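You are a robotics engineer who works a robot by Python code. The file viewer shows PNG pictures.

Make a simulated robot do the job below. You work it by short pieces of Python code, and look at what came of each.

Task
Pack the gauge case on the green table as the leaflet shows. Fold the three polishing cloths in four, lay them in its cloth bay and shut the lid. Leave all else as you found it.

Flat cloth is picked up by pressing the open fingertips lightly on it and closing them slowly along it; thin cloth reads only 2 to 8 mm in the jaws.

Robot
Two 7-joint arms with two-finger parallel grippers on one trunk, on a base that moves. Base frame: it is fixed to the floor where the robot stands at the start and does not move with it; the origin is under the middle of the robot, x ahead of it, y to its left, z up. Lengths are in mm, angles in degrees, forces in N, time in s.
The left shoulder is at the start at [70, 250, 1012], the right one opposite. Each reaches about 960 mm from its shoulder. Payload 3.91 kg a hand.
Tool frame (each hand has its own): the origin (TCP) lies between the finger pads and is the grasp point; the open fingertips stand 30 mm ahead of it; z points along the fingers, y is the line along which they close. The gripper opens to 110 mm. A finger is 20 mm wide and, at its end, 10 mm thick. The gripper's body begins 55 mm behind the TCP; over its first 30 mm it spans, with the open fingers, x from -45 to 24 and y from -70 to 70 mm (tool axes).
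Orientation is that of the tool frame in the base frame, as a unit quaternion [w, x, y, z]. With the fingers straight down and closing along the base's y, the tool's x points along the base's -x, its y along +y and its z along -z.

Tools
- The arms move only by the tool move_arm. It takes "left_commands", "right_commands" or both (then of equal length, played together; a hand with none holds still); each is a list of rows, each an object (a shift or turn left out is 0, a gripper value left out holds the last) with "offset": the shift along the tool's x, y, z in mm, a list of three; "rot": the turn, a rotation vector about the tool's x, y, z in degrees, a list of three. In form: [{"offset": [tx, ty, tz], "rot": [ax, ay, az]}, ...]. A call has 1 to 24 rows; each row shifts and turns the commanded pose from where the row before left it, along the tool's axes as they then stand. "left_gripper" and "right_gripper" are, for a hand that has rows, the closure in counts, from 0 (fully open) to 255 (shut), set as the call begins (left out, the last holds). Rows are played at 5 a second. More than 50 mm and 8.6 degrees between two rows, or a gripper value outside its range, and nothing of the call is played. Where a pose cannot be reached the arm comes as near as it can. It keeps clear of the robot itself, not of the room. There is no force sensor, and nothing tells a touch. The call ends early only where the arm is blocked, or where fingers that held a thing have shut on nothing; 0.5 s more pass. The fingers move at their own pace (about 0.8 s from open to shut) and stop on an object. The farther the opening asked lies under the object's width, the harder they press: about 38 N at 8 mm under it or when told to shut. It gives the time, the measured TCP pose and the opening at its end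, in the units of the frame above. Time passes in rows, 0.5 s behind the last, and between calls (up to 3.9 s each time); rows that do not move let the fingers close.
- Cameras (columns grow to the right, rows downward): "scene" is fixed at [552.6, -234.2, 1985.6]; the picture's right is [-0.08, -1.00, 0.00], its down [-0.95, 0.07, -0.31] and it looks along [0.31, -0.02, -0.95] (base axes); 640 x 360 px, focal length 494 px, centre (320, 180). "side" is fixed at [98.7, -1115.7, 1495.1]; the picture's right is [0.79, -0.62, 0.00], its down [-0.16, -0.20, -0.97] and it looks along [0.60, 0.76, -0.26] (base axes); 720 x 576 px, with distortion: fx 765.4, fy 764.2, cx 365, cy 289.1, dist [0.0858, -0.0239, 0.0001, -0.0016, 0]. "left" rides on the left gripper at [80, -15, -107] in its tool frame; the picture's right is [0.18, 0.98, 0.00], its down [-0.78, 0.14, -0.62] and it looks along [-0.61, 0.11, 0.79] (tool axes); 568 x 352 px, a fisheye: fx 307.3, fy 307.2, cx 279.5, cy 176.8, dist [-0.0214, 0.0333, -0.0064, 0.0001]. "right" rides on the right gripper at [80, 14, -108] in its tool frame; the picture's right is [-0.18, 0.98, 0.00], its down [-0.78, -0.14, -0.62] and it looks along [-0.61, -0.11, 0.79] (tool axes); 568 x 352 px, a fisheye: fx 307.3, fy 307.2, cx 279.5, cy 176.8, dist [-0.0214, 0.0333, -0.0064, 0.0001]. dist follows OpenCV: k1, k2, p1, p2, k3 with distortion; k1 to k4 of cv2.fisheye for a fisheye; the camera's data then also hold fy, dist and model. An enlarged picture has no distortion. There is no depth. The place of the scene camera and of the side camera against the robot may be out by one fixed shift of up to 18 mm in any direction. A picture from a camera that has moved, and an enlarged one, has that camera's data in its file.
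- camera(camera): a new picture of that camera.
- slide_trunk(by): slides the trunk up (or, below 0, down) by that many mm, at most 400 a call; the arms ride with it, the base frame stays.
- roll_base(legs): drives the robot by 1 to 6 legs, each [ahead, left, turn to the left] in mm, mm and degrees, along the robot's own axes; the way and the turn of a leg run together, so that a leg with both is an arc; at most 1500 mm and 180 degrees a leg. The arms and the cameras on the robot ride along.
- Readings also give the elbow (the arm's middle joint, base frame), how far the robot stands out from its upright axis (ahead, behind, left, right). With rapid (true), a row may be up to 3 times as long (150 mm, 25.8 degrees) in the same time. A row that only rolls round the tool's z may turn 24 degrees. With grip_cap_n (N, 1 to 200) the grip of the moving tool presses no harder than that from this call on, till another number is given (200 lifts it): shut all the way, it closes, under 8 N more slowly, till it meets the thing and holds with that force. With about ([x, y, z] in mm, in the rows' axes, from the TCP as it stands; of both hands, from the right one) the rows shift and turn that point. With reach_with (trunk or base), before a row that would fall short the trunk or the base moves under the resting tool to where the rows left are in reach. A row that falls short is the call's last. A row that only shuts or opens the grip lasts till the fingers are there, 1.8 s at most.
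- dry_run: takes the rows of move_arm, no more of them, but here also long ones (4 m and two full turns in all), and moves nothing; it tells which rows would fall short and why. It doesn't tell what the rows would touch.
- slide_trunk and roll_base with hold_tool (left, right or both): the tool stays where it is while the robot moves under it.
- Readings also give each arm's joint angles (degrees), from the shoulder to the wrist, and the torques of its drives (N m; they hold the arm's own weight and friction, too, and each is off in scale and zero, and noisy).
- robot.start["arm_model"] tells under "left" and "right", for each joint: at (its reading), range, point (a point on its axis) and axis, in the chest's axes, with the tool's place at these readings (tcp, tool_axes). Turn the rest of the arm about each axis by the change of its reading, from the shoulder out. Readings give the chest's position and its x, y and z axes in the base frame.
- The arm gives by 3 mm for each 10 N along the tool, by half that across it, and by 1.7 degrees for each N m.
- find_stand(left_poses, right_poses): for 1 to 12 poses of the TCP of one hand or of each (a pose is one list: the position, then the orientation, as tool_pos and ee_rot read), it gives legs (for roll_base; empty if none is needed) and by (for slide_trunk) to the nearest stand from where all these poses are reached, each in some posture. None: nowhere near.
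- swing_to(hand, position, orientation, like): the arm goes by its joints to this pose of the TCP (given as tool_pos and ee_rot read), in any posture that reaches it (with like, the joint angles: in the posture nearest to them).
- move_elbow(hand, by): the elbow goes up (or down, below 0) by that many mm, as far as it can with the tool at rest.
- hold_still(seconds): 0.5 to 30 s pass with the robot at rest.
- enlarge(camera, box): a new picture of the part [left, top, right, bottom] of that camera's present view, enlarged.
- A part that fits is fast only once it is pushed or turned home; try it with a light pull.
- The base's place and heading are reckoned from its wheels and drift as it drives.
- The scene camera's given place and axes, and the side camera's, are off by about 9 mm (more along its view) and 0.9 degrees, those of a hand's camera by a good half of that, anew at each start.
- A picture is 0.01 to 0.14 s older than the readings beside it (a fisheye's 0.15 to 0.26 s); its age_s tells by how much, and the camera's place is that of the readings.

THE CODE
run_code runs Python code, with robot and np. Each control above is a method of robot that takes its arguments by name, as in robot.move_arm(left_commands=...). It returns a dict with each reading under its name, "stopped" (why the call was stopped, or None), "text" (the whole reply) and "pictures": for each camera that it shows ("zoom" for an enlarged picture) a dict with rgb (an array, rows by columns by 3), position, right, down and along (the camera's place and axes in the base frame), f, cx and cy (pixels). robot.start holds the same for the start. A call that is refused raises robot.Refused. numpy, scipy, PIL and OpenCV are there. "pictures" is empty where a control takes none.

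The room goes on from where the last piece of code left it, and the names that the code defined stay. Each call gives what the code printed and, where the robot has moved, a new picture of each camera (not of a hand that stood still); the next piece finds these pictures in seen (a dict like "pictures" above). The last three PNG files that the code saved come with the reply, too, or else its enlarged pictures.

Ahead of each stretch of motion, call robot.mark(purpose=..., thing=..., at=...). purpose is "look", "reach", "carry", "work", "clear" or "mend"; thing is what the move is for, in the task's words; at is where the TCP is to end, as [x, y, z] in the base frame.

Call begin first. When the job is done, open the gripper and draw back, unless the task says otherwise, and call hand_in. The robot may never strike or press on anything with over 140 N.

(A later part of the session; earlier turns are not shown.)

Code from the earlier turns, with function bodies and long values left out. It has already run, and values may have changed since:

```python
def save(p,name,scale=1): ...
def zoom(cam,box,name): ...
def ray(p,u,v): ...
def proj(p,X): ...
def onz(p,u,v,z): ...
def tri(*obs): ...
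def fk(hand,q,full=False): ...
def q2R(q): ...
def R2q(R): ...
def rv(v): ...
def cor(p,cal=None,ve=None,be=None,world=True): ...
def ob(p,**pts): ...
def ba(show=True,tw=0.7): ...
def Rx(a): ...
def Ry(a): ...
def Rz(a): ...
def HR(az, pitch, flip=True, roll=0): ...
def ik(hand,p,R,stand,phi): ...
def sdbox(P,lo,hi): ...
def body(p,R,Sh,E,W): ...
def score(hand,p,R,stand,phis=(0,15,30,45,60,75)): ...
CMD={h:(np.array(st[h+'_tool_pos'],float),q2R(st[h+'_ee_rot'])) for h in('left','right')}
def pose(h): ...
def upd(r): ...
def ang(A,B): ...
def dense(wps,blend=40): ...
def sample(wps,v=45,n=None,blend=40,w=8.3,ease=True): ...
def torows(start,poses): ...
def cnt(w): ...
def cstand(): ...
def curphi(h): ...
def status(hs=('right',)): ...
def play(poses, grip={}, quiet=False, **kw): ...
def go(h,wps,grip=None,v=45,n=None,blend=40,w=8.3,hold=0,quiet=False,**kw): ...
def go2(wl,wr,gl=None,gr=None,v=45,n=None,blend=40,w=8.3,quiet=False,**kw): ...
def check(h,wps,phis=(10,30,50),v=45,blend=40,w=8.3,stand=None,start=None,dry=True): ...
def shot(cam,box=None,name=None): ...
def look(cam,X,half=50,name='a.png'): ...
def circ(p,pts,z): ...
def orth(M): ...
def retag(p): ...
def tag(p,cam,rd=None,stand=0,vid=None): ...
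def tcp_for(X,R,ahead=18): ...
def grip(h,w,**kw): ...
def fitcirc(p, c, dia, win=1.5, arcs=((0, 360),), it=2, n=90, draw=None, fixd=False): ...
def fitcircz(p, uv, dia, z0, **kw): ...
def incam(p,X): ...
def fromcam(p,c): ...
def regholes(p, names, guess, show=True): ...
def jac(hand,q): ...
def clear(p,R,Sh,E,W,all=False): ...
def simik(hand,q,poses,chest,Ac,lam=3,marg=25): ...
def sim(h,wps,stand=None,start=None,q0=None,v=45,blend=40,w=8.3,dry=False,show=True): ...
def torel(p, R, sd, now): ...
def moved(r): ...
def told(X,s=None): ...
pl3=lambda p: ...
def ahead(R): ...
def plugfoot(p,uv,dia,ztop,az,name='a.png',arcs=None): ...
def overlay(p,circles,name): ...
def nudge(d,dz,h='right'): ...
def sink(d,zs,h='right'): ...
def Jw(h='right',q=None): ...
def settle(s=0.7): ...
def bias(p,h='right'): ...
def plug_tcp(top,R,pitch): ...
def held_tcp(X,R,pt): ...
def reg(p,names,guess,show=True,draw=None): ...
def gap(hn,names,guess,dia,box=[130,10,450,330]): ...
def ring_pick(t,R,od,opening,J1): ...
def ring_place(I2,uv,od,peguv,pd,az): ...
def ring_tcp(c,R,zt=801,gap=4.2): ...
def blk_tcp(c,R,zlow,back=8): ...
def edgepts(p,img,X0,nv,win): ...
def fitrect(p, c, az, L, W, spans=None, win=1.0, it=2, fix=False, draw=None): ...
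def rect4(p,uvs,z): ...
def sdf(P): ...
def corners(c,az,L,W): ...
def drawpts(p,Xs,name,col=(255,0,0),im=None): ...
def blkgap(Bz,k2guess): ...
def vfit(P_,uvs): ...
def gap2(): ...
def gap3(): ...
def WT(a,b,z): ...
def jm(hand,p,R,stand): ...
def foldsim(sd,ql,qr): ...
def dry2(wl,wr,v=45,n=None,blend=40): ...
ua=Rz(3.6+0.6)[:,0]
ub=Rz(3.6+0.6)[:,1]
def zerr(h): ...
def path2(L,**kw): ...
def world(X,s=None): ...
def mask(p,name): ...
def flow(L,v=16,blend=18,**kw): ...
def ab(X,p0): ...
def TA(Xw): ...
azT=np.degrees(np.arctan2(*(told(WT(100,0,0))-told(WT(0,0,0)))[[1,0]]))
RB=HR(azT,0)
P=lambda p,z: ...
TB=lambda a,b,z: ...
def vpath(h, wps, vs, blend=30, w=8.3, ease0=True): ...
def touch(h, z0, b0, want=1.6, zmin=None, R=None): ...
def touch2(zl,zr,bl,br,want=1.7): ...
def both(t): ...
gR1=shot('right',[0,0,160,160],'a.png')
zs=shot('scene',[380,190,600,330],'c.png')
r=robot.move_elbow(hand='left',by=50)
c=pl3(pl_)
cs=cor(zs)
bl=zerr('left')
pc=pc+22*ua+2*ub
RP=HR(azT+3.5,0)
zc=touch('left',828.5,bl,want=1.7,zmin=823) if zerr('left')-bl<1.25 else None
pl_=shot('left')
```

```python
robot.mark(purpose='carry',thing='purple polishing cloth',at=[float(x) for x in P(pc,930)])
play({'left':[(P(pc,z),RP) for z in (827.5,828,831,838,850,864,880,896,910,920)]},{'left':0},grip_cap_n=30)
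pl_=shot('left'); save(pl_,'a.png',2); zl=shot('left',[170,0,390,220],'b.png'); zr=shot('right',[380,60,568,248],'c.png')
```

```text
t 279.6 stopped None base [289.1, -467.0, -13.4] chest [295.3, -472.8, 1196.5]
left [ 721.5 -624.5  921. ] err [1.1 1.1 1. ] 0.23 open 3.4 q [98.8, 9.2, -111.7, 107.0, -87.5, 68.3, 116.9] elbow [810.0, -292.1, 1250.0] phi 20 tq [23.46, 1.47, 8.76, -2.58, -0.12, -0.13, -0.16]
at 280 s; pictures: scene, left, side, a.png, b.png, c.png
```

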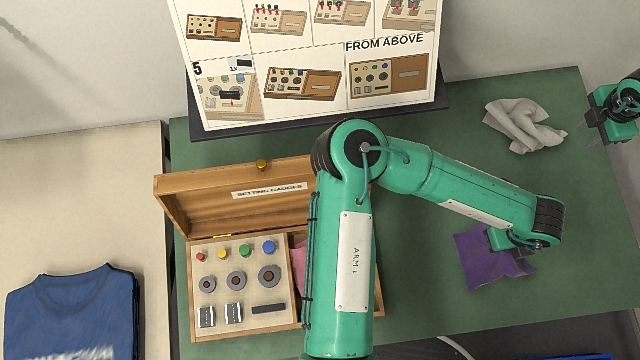

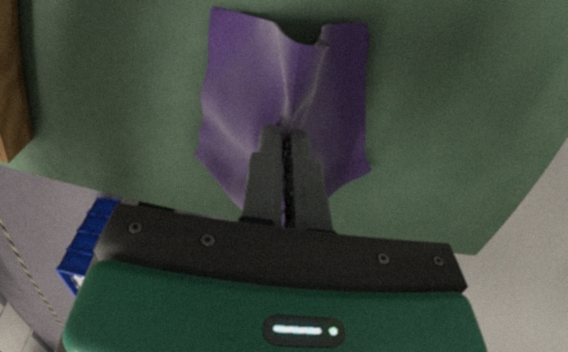

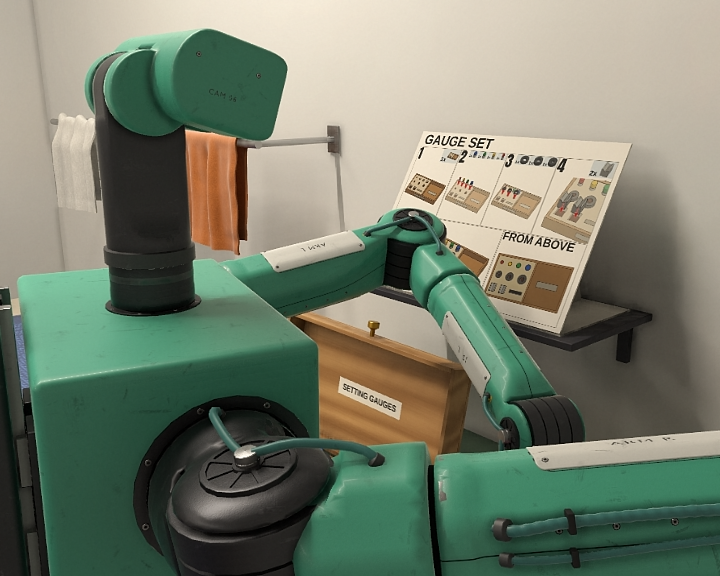

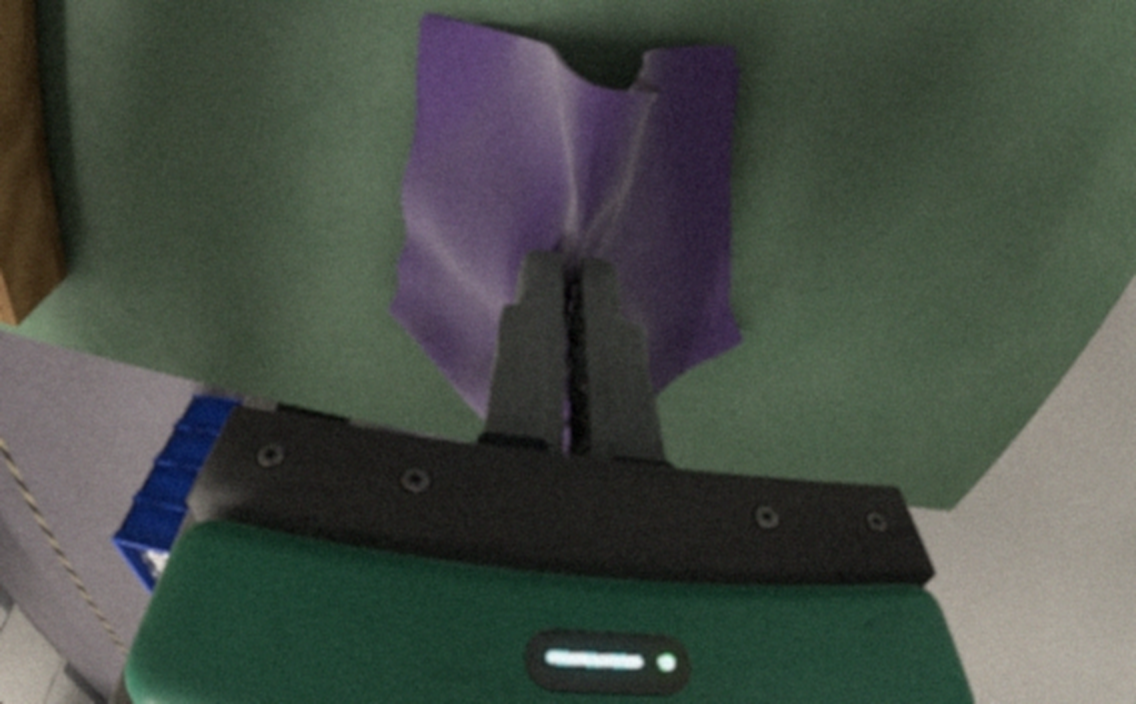

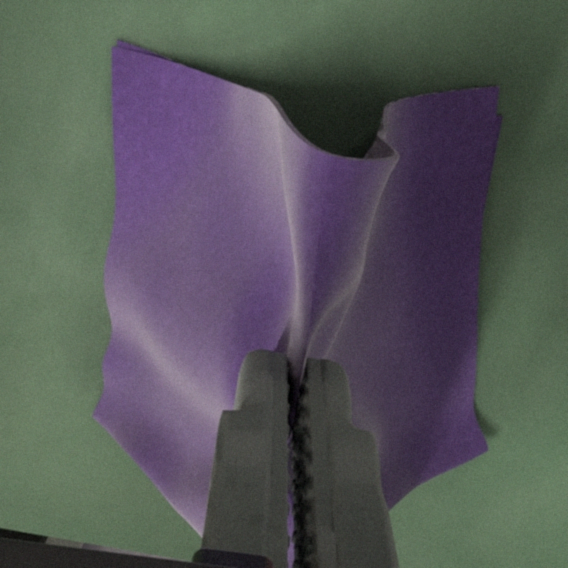

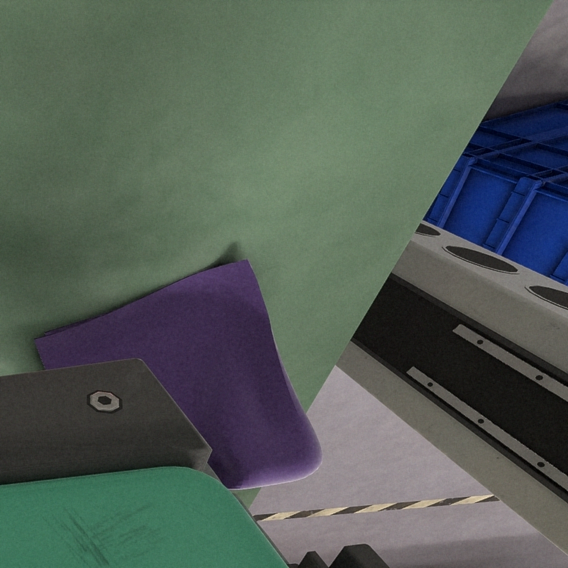

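```python
wc=[(P(pc,962)+[0,14,0],RP),(TB(116,-570,968),RB),(TB(119,-435,962),RB),(TB(119,-372,940),RB),(TB(119,-322,908),RB),(TB(119,-292,880),RB),(TB(119,-272,862),RB)]
ps=vpath('left',wc,[15,28,40,32,24,20,16,9]); print(len(ps))
sim('left',wc,blend=30)
t=robot.dry_run(left_commands=torows(CMD['left'],ps[::-1][::2][::-1]))['text']; print(t)
if 'every row' in t:
    robot.mark(purpose='carry',thing='purple polishing cloth',at=[float(x) for x in wc[-1][0]])
    play({'left':ps}); settle(0.5)
    pl_=shot('left'); save(pl_,'a.png',2); zs=shot('scene',[250,205,410,335],'b.png')
```

```text
19
left rows 12 err 0.0 jmargin [62. 34. 22.  3. 50. 43. 55.] end q [  92.   80. -123.  138. -114.   70.   80.] elbow [ 596.  115. 1189.] 
    {'lid': (23, 'cam', 11), 'plugs': (48, 'grip', 11), 'case': (66, 'grip', 11)}
every row is in reach
t 284.5 stopped None base [289.1, -467.0, -13.4] chest [294.8, -470.8, 1199.2]
left [ 697.3 -213.3  863.1] err [0.1 0.9 1.1] 0.35 open 3.4 q [91.6, 79.8, -122.6, 138.1, -114.2, 69.8, 80.7] elbow [593.1, 115.9, 1191.1] phi 15 tq [10.33, -0.06, 6.21, 2.0, 0.0, -0.04, -0.07]
at 285 s; pictures: scene, left, side, a.png, b.png
```

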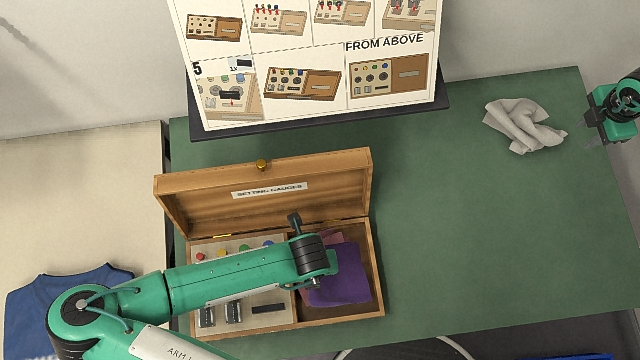

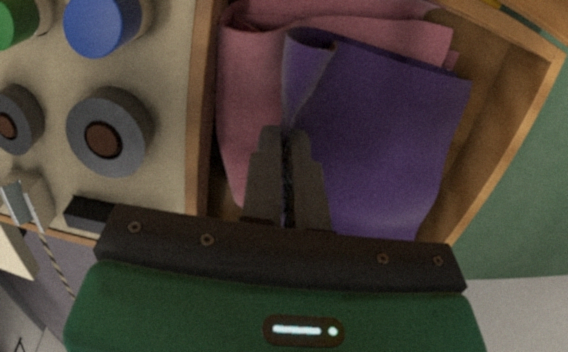

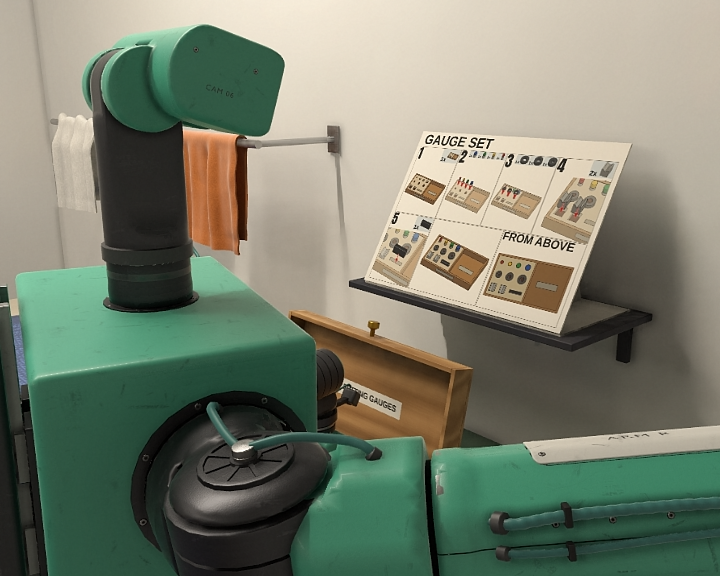

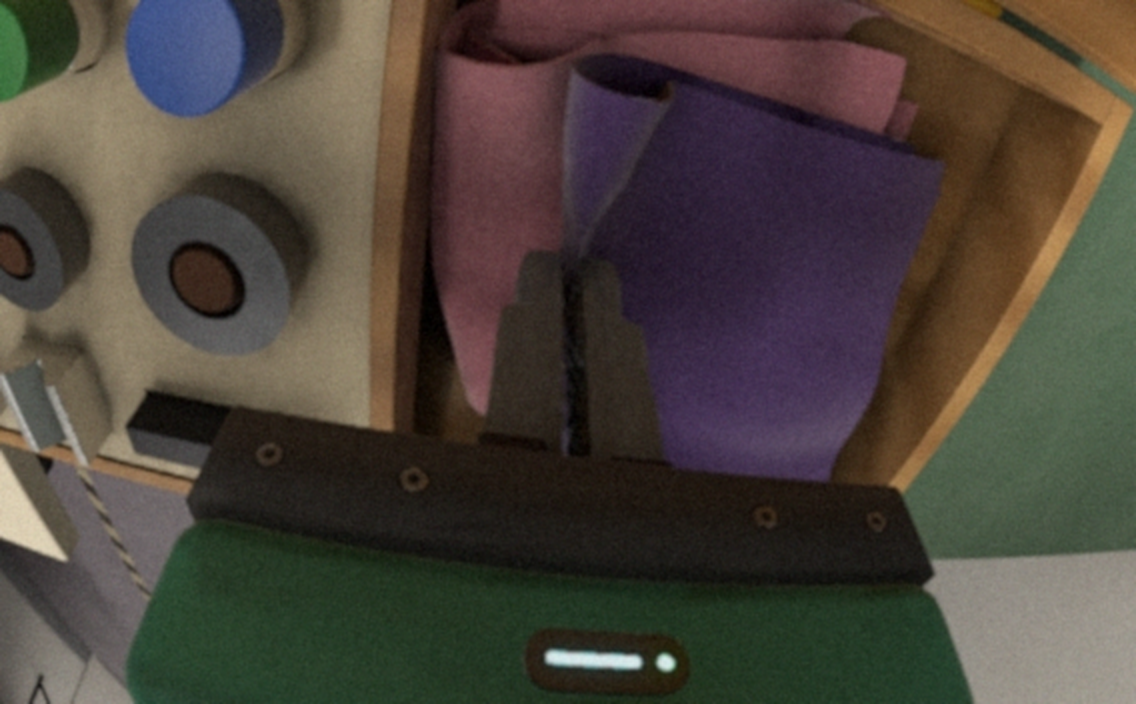

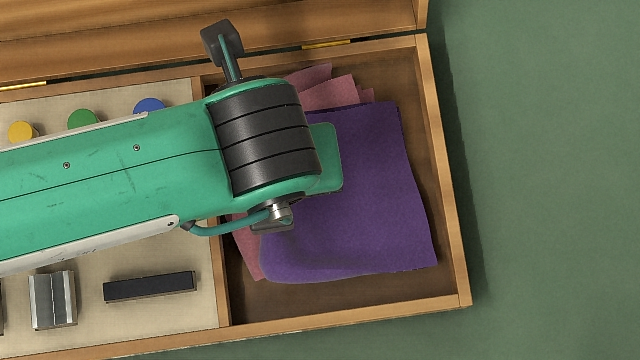

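```python
robot.mark(purpose='clear',thing='purple polishing cloth',at=[float(x) for x in TB(125,-330,955)])
L=[TB(119,-272,862),TB(119,-272,862),TB(119,-271,868),TB(119,-271,882),TB(119,-274,902),TB(120,-287,925),TB(123,-310,944),TB(125,-330,955)]
play({'left':[(x,RB) for x in L]},{'left':24})
settle(0.5)
pl_=shot('left'); save(pl_,'a.png',2)
gR2=shot('right',[115,20,285,205],'b.png'); gS2=shot('scene',[478,92,578,160],'c.png')
```

```text
t 287.3 stopped None base [289.1, -467.0, -13.4] chest [294.9, -471.5, 1199.8]
left [ 707.1 -271.5  955.7] err [-0.4  0.1  0.7] 0.46 open 24.5 q [100.5, 71.8, -113.1, 141.6, -98.4, 79.4, 88.0] elbow [641.0, 86.8, 1218.9] phi 9 tq [13.95, -0.96, 6.92, 0.01, -0.1, -0.07, -0.18]
at 288 s; pictures: scene, left, side, a.png, b.png, c.png
```

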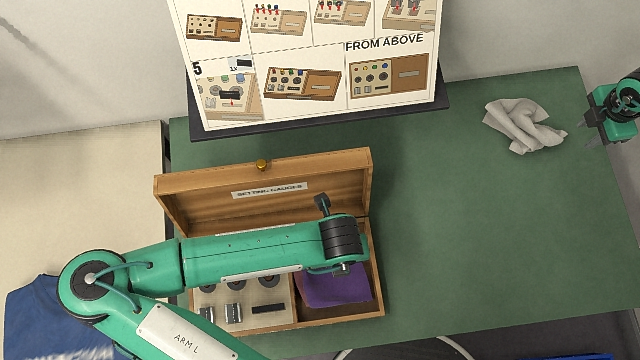

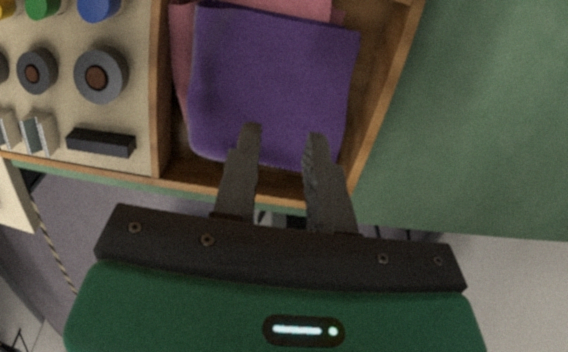

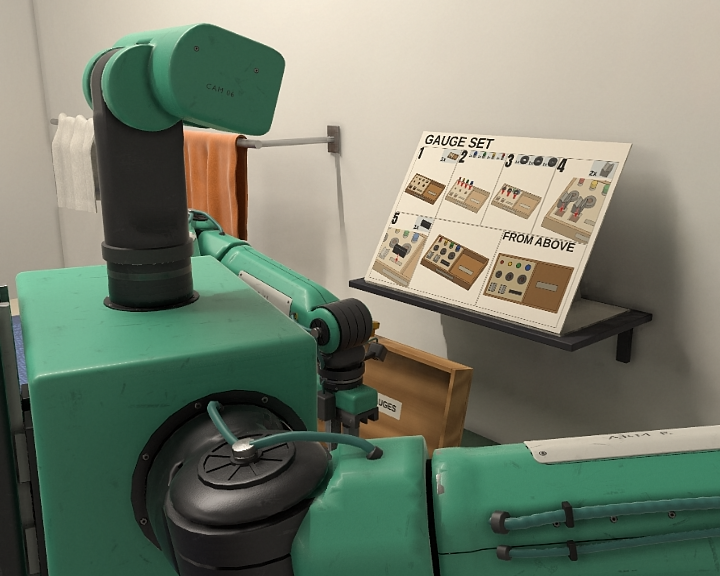

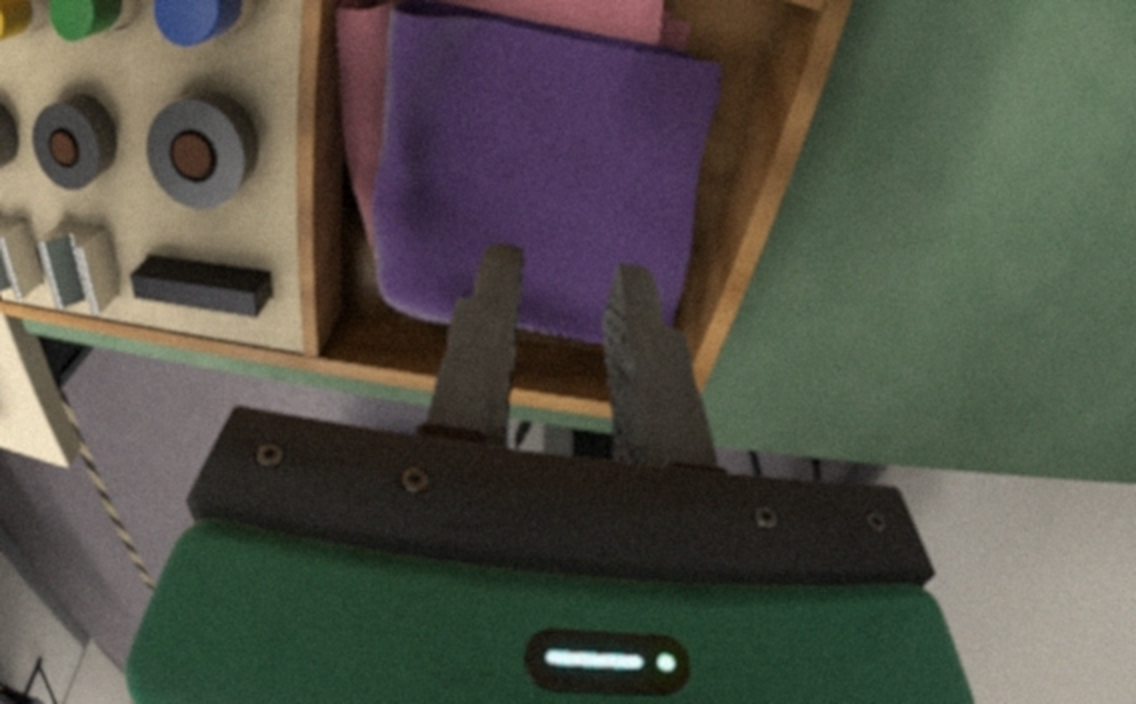

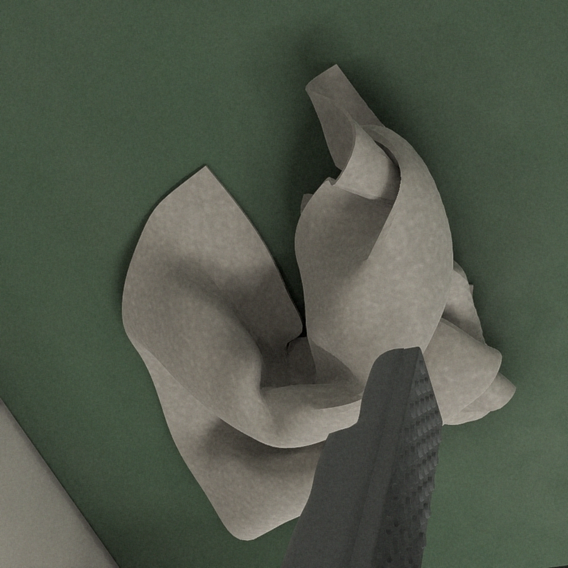

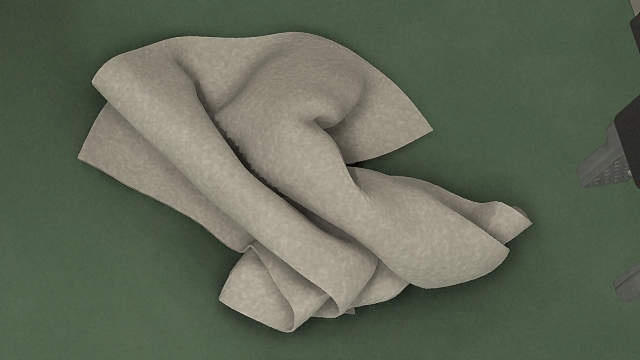

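```python
cS=cor(gS2); c1=cor(gR1,ve={}); c2=cor(gR2,ve={})
G={'K1':[(cS,432,130),(c1,182,135),(c2,206,166)],'K2':[(cS,78,156),(c1,407,476)],'K3':[(cS,532,222),(c1,258,27),(c2,336,64)],
'L1':[(cS,93,80),(c1,322,488),(c2,247,540)],'K4':[(cS,353,314),(c1,451,257),(c2,473,285)],'N1':[(cS,219,299),(c1,488,385)],'N2':[(cS,293,332),(c1,496,347),(c2,516,388)],
'N3':[(cS,338,317),(c1,458,317)],'R1':[(cS,508,248),(c1,285,76),(c2,398,160)],'dimple':[(cS,318,121),(c1,308,322)],'K3b':[(cS,497,202),(c1,218,42),(c2,306,88)]}
GP={}
for k,o in G.items():
    X,e=tri(*o); GP[k]=X; print(k,TA(X),X[2].round(1),e)
a_=shot('right',[175,20,255,100],'a.png'); b_=shot('right',[125,55,205,135],'b.png'); c_=shot('scene',[505,122,569,158],'c.png')
```

```text
K1 [ 427.9 -925. ] 802.1 [1.1, 1.4, 0.6]
K2 [ 438.6 -753.1] 801.3 [1.2, 1.2]
K3 [ 367.7 -949.5] 810.7 [3.9, 3.4, 0.8]
L1 [ 472.  -763.4] 822.2 [5.4, 3.6, 1.9]
K4 [ 341. -862.] 800.9 [0.6, 0.6, 0.1]
N1 [ 355.7 -800.1] 803.4 [0.2, 0.2]
N2 [ 330.2 -822.3] 820.1 [0.9, 0.6, 0.4]
N3 [ 331.9 -840. ] 832.2 [2.2, 2.2]
R1 [ 350.  -924.9] 835.1 [1.8, 3.6, 2.2]
dimple [ 424. -854.] 822.0 [8.2, 8.2]
K3b [ 383.5 -944.1] 806.9 [2.9, 3.2, 3.0]
at 288 s; pictures: a.png, b.png, c.png
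```

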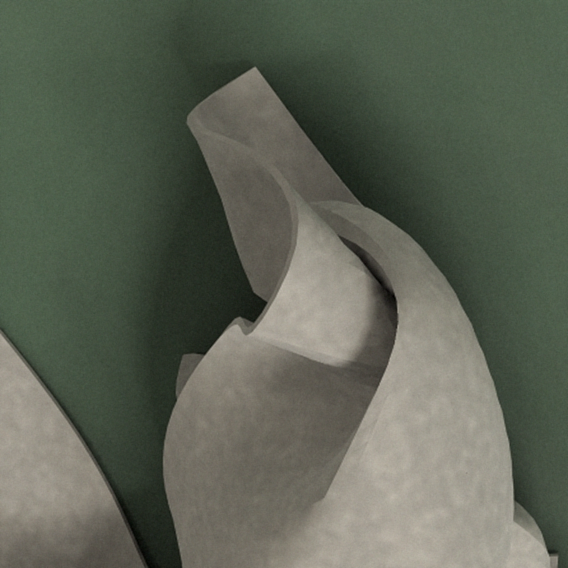

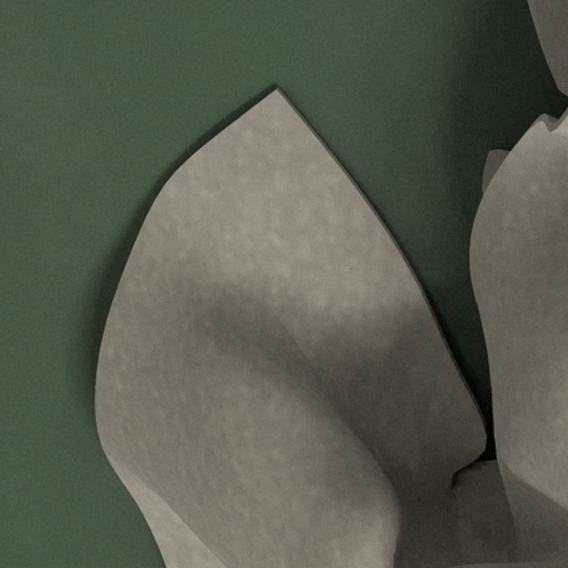

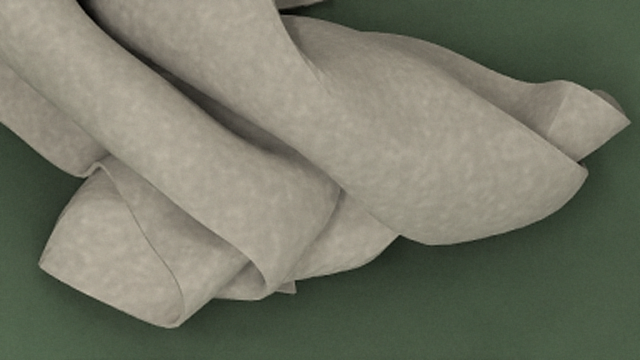

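```python
for nm,c,L in [('K2 e2',cS,[(78,156),(110,174),(150,195),(200,226),(243,252)]),('K2 e1',cS,[(90,132),(107,102)]),('roll sil',cS,[(107,102),(150,143),(200,197),(250,238)]),('K1 f2',c2,[(206,166),(232,198),(255,230),(280,275),(303,328)]),('K1 f1',c2,[(183,184),(160,205)]),('K1 f1 S',cS,[(432,130),(410,103),(385,75),(362,60)]),('K1 f2 S',cS,[(400,146),(370,158),(345,163)])]:
    print(nm,[tuple(TA(onz(c,u,v,802))) for u,v in L])
print('roll sil z=815',[tuple(TA(onz(cS,u,v,815))) for u,v in [(107,102),(150,143),(200,197),(250,238)]])
print('roll sil R1 z=815',[tuple(TA(onz(c1,u,v,815))) for u,v in [(360,462),(395,420),(428,378)]])
```

```text
K2 e2 [(np.float64(437.2), np.float64(-752.1)), (np.float64(425.9), np.float64(-765.0)), (np.float64(412.6), np.float64(-781.3)), (np.float64(393.6), np.float64(-801.0)), (np.float64(377.8), np.float64(-817.8))]
K2 e1 [(np.float64(448.8), np.float64(-760.7)), (np.float64(463.2), np.float64(-772.6))]
roll sil [(np.float64(463.2), np.float64(-772.6)), (np.float64(439.2), np.float64(-787.9)), (np.float64(408.3), np.float64(-804.7)), (np.float64(384.4), np.float64(-822.9))]
K1 f2 [(np.float64(427.3), np.float64(-925.2)), (np.float64(422.7), np.float64(-912.5)), (np.float64(419.0), np.float64(-899.5)), (np.float64(416.3), np.float64(-880.4)), (np.float64(415.6), np.float64(-856.5))]
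K1 f1 [(np.float64(438.6), np.float64(-920.6)), (np.float64(450.7), np.float64(-914.9))]
K1 f1 S [(np.float64(427.4), np.float64(-923.9)), (np.float64(442.8), np.float64(-917.3)), (np.float64(459.0), np.float64(-909.4)), (np.float64(468.4), np.float64(-900.5))]
K1 f2 S [(np.float64(421.3), np.float64(-906.4)), (np.float64(417.1), np.float64(-890.4)), (np.float64(416.2), np.float64(-877.9))]
roll sil z=815 [(np.float64(457.6), np.float64(-767.1)), (np.float64(433.8), np.float64(-782.2)), (np.float64(403.3), np.float64(-798.8)), (np.float64(379.6), np.float64(-816.8))]
roll sil R1 z=815 [(np.float64(449.2), np.float64(-773.2)), (np.float64(411.3), np.float64(-793.9)), (np.float64(378.3), np.float64(-812.6))]
at 288 s; pictures: none, as the robot has not moved
```

```python
def TP(a,b,ztip,R): # TCP for fingertip centre at table point
    X=told(WT(a,b,ztip)); return X-30*R[:,2]
sd=cstand()
for az,pit in [(-34,20),(-34,30),(-34,40),(-50,30)]:
    R_=HR(az,pit); p_=TP(425,-775,802,R_)
    for phi in (15,30,45,60):
        s=ik('left',p_,R_,sd,phi)
        print('L',az,pit,phi,None if s is None else (s[0].round(),s[3].round(),[c for c in clear(p_,R_,*s[2:],True) if c[0]<70]))
for az,pit,fl in [(25,0,False),(25,15,False),(25,25,False),(25,25,True)]:
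    R_=HR(az,pit,fl); p_=TP(440,-890,802,R_)
    for phi in (15,35):
        s=ik('right',p_,R_,sd,phi)
        print('R',az,pit,fl,phi,None if s is None else (s[0].round(),s[3].round(),[c for c in clear(p_,R_,*s[2:],True) if c[0]<70]))
```

```text
L -34 20 15 (array([  82.,    1., -110.,   50.,  -96.,   53.,   35.]), array([ 802., -351., 1136.]), [(16, 'lid', 'fore'), (21, 'shelf', 'fore'), (42, 'leaflet', 'fore'), (67, 'table', 'grip')])
L -34 20 30 (array([  87.,   -2., -123.,   50.,  -82.,   46.,   35.]), array([ 801., -368., 1169.]), [(14, 'shelf', 'fore'), (35, 'leaflet', 'fore'), (42, 'lid', 'fore'), (67, 'table', 'grip')])
L -34 20 45 (array([  92.,   -6., -137.,   50.,  -66.,   40.,   32.]), array([ 794., -391., 1198.]), [(15, 'shelf', 'fore'), (38, 'leaflet', 'fore'), (67, 'table', 'grip')])
L -34 20 60 (array([  96.,  -11., -150.,   50.,  -48.,   34.,   26.]), array([ 781., -419., 1220.]), [(24, 'shelf', 'fore'), (50, 'leaflet', 'fore'), (67, 'table', 'grip')])
L -34 30 15 (array([  82.,    5., -111.,   60., -111.,   45.,   49.]), array([ 809., -319., 1134.]), [(-5, 'lid', 'fore'), (34, 'shelf', 'fore'), (52, 'leaflet', 'fore'), (54, 'table', 'grip')])
L -34 30 30 (array([  88.,    2., -124.,   60., -101.,   37.,   53.]), array([ 809., -341., 1175.]), [(24, 'shelf', 'fore'), (27, 'lid', 'fore'), (42, 'leaflet', 'fore'), (54, 'table', 'grip')])
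L -34 30 45 (array([  93.,   -3., -137.,   60.,  -89.,   29.,   54.]), array([ 801., -370., 1209.]), [(21, 'shelf', 'fore'), (42, 'leaflet', 'fore'), (54, 'table', 'grip'), (63, 'lid', 'fore')])
L -34 30 60 (array([  98.,   -9., -150.,   60.,  -73.,   22.,   51.]), array([ 786., -404., 1236.]), [(28, 'shelf', 'fore'), (52, 'leaflet', 'fore'), (54, 'table', 'grip')])
L -34 40 15 (array([  81.,    8., -112.,   67., -130.,   40.,   66.]), array([ 811., -297., 1127.]), [(-17, 'lid', 'fore'), (39, 'table', 'grip'), (48, 'shelf', 'fore'), (65, 'leaflet', 'fore')])
L -34 40 30 (array([  88.,    4., -125.,   67., -125.,   33.,   75.]), array([ 813., -323., 1171.]), [(14, 'lid', 'fore'), (37, 'shelf', 'fore'), (39, 'table', 'grip'), (54, 'leaflet', 'fore')])
L -34 40 45 (array([  93.,   -1., -138.,   67., -121.,   26.,   85.]), array([ 805., -356., 1209.]), [(36, 'shelf', 'fore'), (39, 'table', 'grip'), (49, 'lid', 'fore'), (51, 'leaflet', 'fore')])
L -34 40 60 (array([  98.,   -7., -151.,   67., -120.,   18.,   96.]), array([ 790., -395., 1238.]), [(39, 'shelf', 'fore'), (39, 'table', 'grip'), (59, 'leaflet', 'fore')])
L -50 30 15 (array([  81.,    7., -110.,   59.,  -99.,   39.,   24.]), array([ 811., -305., 1134.]), [(-15, 'lid', 'fore'), (25, 'shelf', 'fore'), (43, 'leaflet', 'fore'), (54, 'table', 'grip')])
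L -50 30 30 (array([  88.,    4., -124.,   59.,  -87.,   31.,   24.]), array([ 812., -326., 1173.]), [(13, 'shelf', 'fore'), (16, 'lid', 'fore'), (31, 'leaflet', 'fore'), (54, 'table', 'grip')])
L -50 30 45 (array([  93.,   -1., -137.,   59.,  -71.,   24.,   21.]), array([ 806., -355., 1207.]), [(7, 'shelf', 'fore'), (27, 'leaflet', 'fore'), (48, 'lid', 'fore'), (54, 'table', 'grip')])
L -50 30 60 (array([  97.,   -6., -150.,   59.,  -47.,   17.,   10.]), array([ 793., -389., 1233.]), [(10, 'shelf', 'fore'), (32, 'leaflet', 'fore'), (54, 'table', 'grip')])
R 25 0 False 15 None
R 25 0 False 35 None
R 25 15 False 15 (array([  81.,   13., -107.,   40.,  -78.,   56.,  167.]), array([ 665., -893., 1132.]), [])
R 25 15 False 35 (array([  87.,   10., -127.,   40.,  -57.,   50.,  163.]), array([ 676., -877., 1166.]), [])
R 25 25 False 15 (array([  81.,   20., -107.,   51.,  -80.,   44.,  171.]), array([ 643., -934., 1133.]), [])
R 25 25 False 35 (array([  89.,   16., -128.,   51.,  -58.,   36.,  166.]), array([ 660., -915., 1178.]), [])
R 25 25 True 15 (array([  81.,   20., -107.,   51.,  -80.,   44.,   -9.]), array([ 643., -934., 1133.]), [(61, 'table', 'grip')])
R 25 25 True 35 (array([  89.,   16., -128.,   51.,  -58.,   36.,  -14.]), array([ 660., -915., 1178.]), [(61, 'table', 'grip')])
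at 288 s; pictures: none, as the robot has not moved
```

```python
K2=np.array([437.5,-752.5]); e1=np.array([0.79,-0.62]); e2=np.array([-0.62,-0.79])
RK=HR(-34,15)
def TPk(ab_,zt,R): return TP(ab_[0],ab_[1],zt,R)
cK=K2+16*e1+12*e2
w_r=[(TPk(cK-55*e1,905,RK),RK),(TPk(cK-22*e1,832,RK),RK)]
q=sim('right',w_r,dry=True)
q=sim('right',[(TPk(cK,806,RK),RK),(TP(250,-640,806,RK),RK)],start=w_r[-1],q0=q)
for a,b in [(270,-660),(240,-660),(210,-640),(240,-700)]:
    for az,pit in [(-40,0),(-40,15)]:
        R_=HR(az,pit); p_=TP(a,b,800,R_); s=ik('left',p_,R_,cstand(),22)
        print(a,b,az,pit,s[0].round(),[c for c in clear(p_,R_,*s[2:],True) if c[0]<70])
```

```text
right rows 10 err 0.0 jmargin [71. 26. 33. 50. 71. 38. 60.] end q [  87.    3. -114.   52.  -93.   65.   74.] elbow [ 693. -825. 1171.] 
    {'wall': (77, 'cam', 9), 'shelf': (86, 'wrist', 7)}
    dry: every row is in reach
right rows 7 err 0.0 jmargin [79. 25. 28. 46. 59. 49. 59.] end q [  91.    5. -119.   91. -105.   66.  113.] elbow [ 690. -842. 1198.] 
    {'wall': (71, 'cam', 0), 'table': (77, 'grip', 1)}
270 -660 -40 0 [  90.   13. -118.   84.  -87.   62.   44.] [(17, 'lid', 'fore'), (43, 'shelf', 'fore'), (57, 'leaflet', 'fore')]
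270 -660 -40 15 [  91.   18. -120.   95. -107.   52.   60.] [(8, 'lid', 'fore'), (57, 'shelf', 'fore'), (69, 'leaflet', 'fore')]
240 -660 -40 0 [  91.   13. -118.   89.  -89.   62.   49.] [(23, 'lid', 'fore'), (56, 'shelf', 'fore'), (68, 'leaflet', 'fore')]
240 -660 -40 15 [  91.   17. -120.  100. -110.   53.   66.] [(19, 'lid', 'fore'), (62, 'shelf', 'upper')]
210 -640 -40 0 [  91.   15. -119.   96.  -92.   61.   55.] [(24, 'lid', 'fore'), (63, 'shelf', 'fore')]
210 -640 -40 15 [  92.   19. -121.  106. -114.   54.   71.] [(29, 'lid', 'fore'), (63, 'shelf', 'upper')]
240 -700 -40 0 [  90.    7. -118.   83.  -86.   63.   48.] [(36, 'lid', 'fore'), (60, 'shelf', 'fore')]
240 -700 -40 15 [  91.   12. -119.   94. -107.   53.   65.] [(29, 'lid', 'fore'), (63, 'shelf', 'upper')]
at 288 s; pictures: scene, side
```

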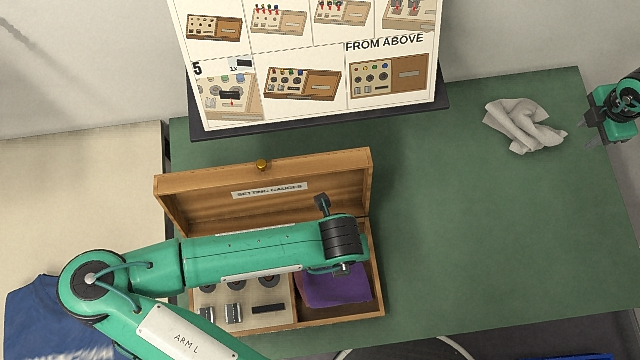

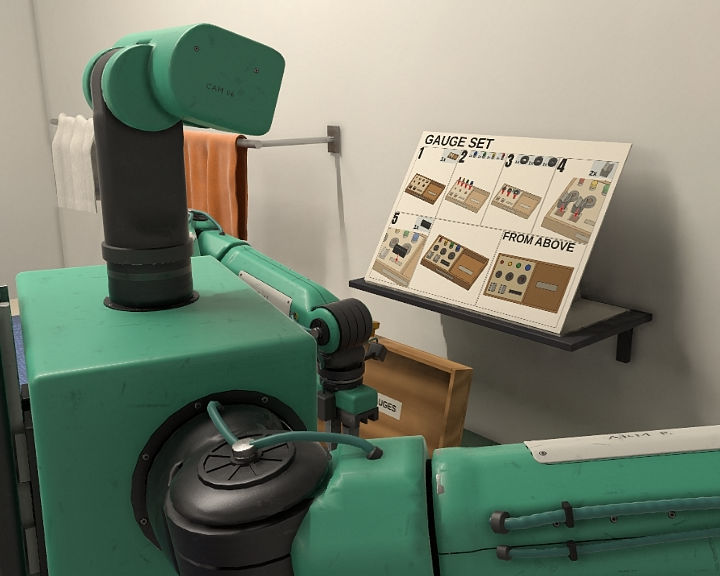

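```python
robot.mark(purpose='reach',thing='grey polishing cloth',at=[float(x) for x in TPk(cK,806,RK)])
w_r=[(TPk(cK-45*e1+10*e2,890,RK),RK),(TPk(cK-20*e1,826,RK),RK)]
go('right',w_r,grip=0); settle(0.5); br=zerr('right')
pr_=shot('right'); save(pr_,'a.png',2); zr=shot('right',[190,20,370,200],'b.png'); zs=shot('scene',[450,80,590,170],'c.png')
```

```text
t 290.1 stopped None base [289.1, -467.0, -13.4] chest [295.1, -470.0, 1200.1]
right [1034.1 -672.3  856.3] err [0.5 1.2 1.3] 0.24 open 0.0 q [86.1, 2.7, -112.5, 51.3, -93.9, 64.8, 73.7] elbow [687.9, -822.9, 1165.9] phi 20 tq [34.35, 0.99, 6.83, -1.83, -0.42, -0.08, 0.0]
at 291 s; pictures: scene, right, side, a.png, b.png, c.png
```

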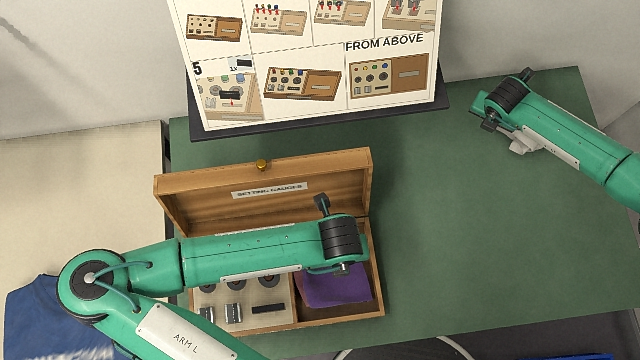

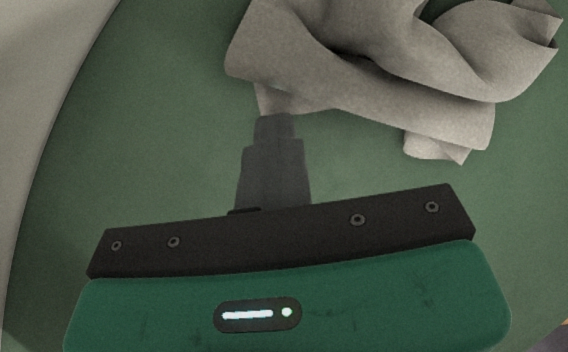

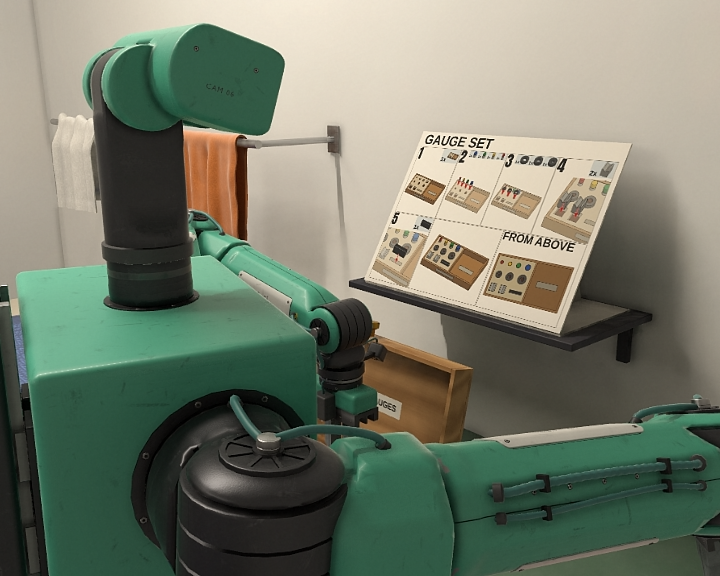

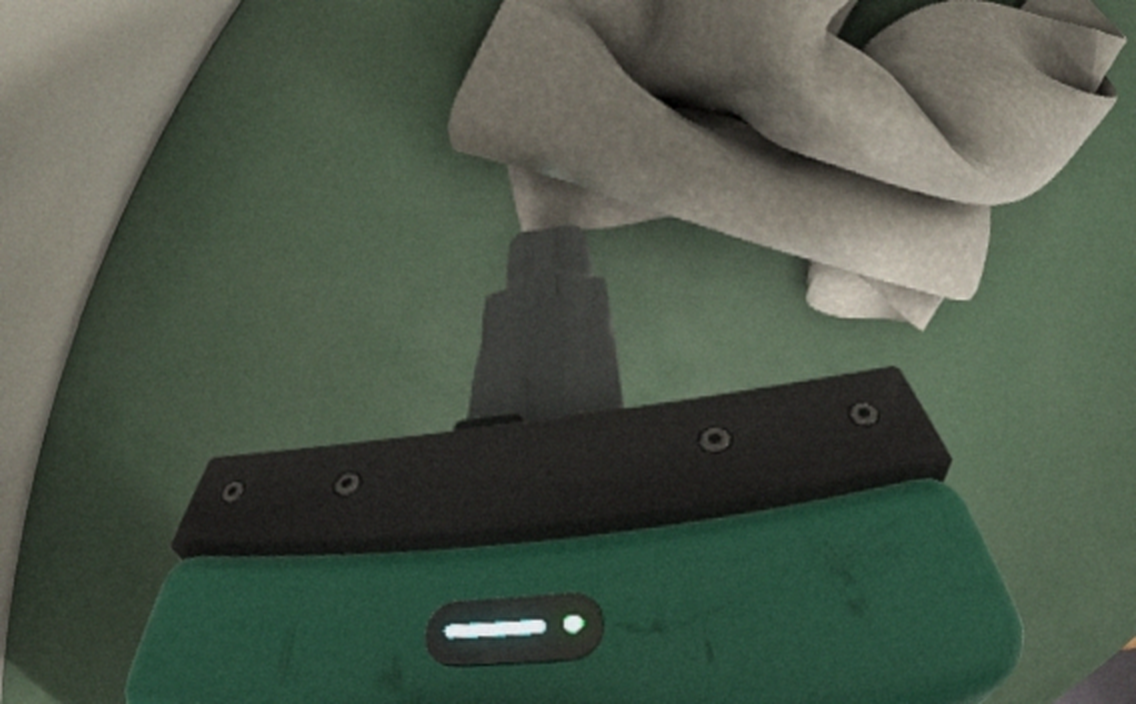

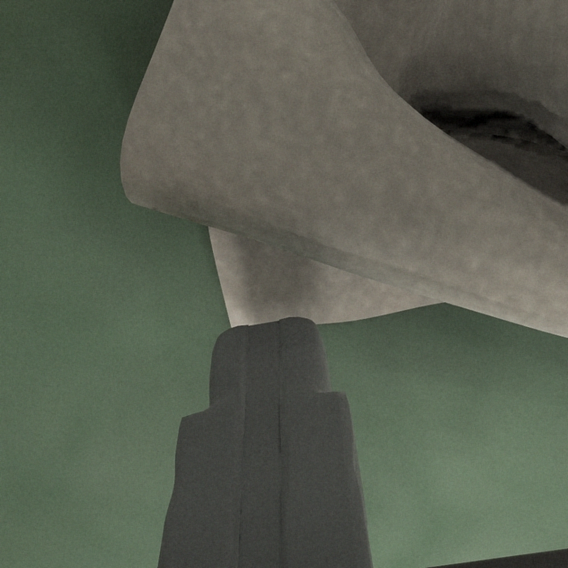

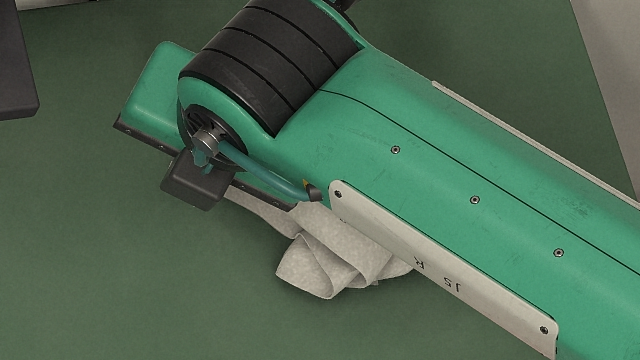

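```python
c=pl3(zr); tgt=TPk(cK,806,RK)+30*RK[:,2]
E1=Rz(azT)@np.r_[e1,0]; E2=Rz(azT)@np.r_[e2,0]
bi=bias(zr,'right'); print('bias',bi.round(1),br)
for nm,u,v,z in [('corner',233,333,803),('e1',209,228,803),('e2',330,323,803),('e2b',445,302,803),('roll',209,226,818),('roll',320,262,818),('roll',445,302,818)]:
    X=onz(c,u,v,z)-tgt; print(nm,round(X@E1,1),round(X@E2,1))
```

```text
bias [1.3 0.2 1.5] 1.1424454042463594
corner -15.9 -10.8
e1 6.6 -11.5
e2 -17.3 10.4
e2b -16.9 35.4
roll 8.1 -9.3
roll -2.1 10.6
roll -13.8 33.6
at 291 s; pictures: none, as the robot has not moved
```

```python
cK=cK-1.0*e1-0.5*e2
L=[(cK-17*e1,818),(cK-12*e1,812),(cK-5*e1,810.5),(cK-0.5*e1,809),(cK,806)]
play({'right':[(TPk(a,z,RK),RK) for a,z in L]},quiet=True)
e=zerr('right')-br; print(e,CMD['right'][0])
if e<1.4: print(touch('right',CMD['right'][0][2]-(2-max(e,0)),br,want=2.0,zmin=826))
status(); zr=shot('right',[190,20,370,200],'b.png')
```

```text
2.0156969106137694 [1049.7 -683.7  835. ]
t 291.8 stopped None base [289.1, -467.0, -13.4] chest [294.8, -469.9, 1200.2]
right [1050.7 -682.8  837.9] err [1.  0.9 2.9] 0.14 open 0.0 q [83.2, 0.3, -111.9, 43.1, -93.2, 63.6, 68.5] elbow [689.1, -805.9, 1146.0] phi 19 tq [31.47, 0.57, 5.09, -1.93, -0.33, 0.01, -0.02]
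at 292 s; pictures: scene, right, side, b.png
```

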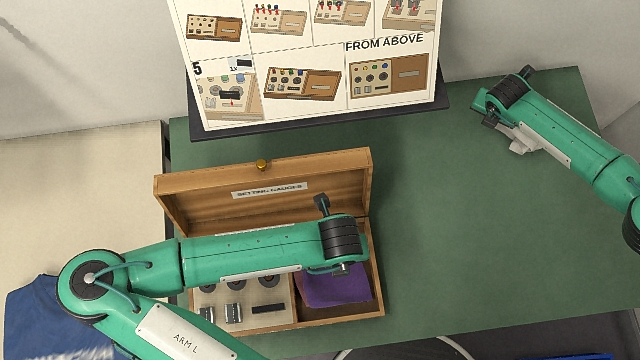

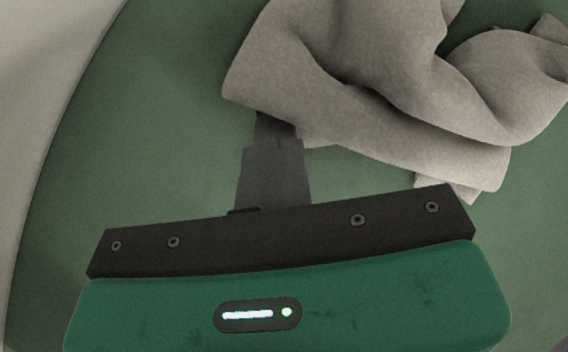

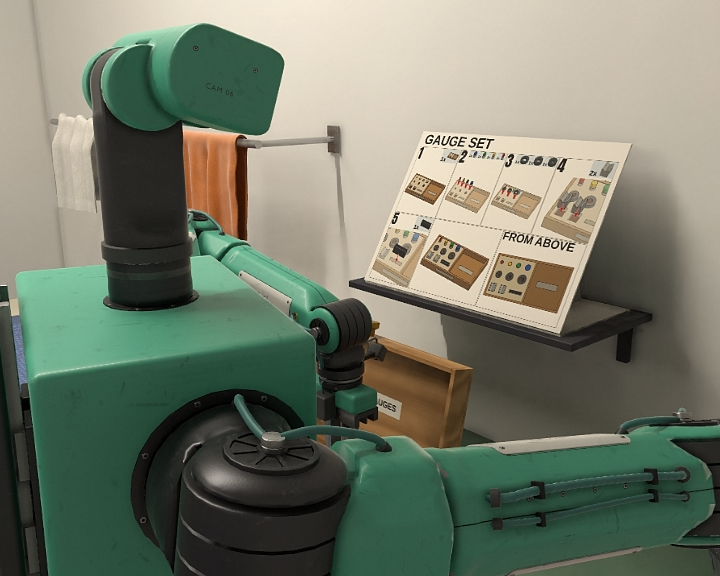

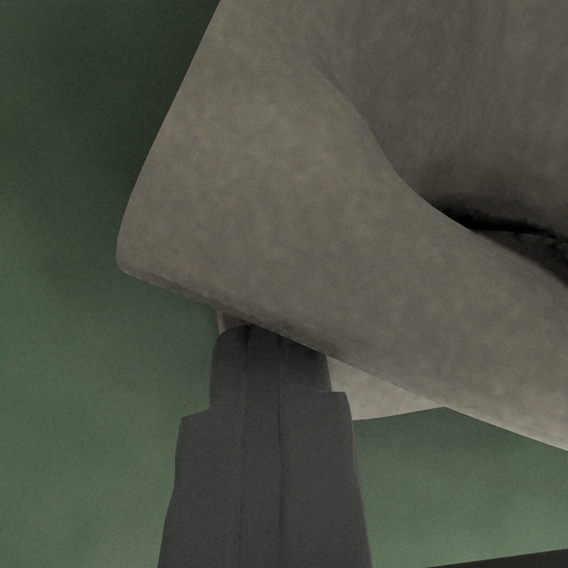

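```python
robot.mark(purpose='work',thing='grey polishing cloth',at=[float(x) for x in TPk(cK-115*e1,806,RK)])
ps=vpath('right',[(TPk(cK-20*e1,806,RK),RK),(TPk(cK-115*e1,805.6,RK),RK)],[9,16,16])
play({'right':ps}); print(zerr('right'))
pr_=shot('right'); save(pr_,'a.png',2); zs=shot('scene',[420,70,600,190],'c.png')
```

```text
t 293.7 stopped None base [289.1, -467.0, -13.4] chest [294.4, -469.7, 1199.3]
right [ 955.3 -618.3  837.1] err [1.4 0.9 2.5] 0.38 open 0.0 q [88.5, 5.0, -116.5, 71.1, -99.5, 63.8, 92.6] elbow [685.1, -840.2, 1179.9] phi 22 tq [28.12, 0.46, 7.06, -1.27, 0.11, 0.16, -0.08]
2.8491350603710544
at 294 s; pictures: scene, right, side, a.png, c.png
```

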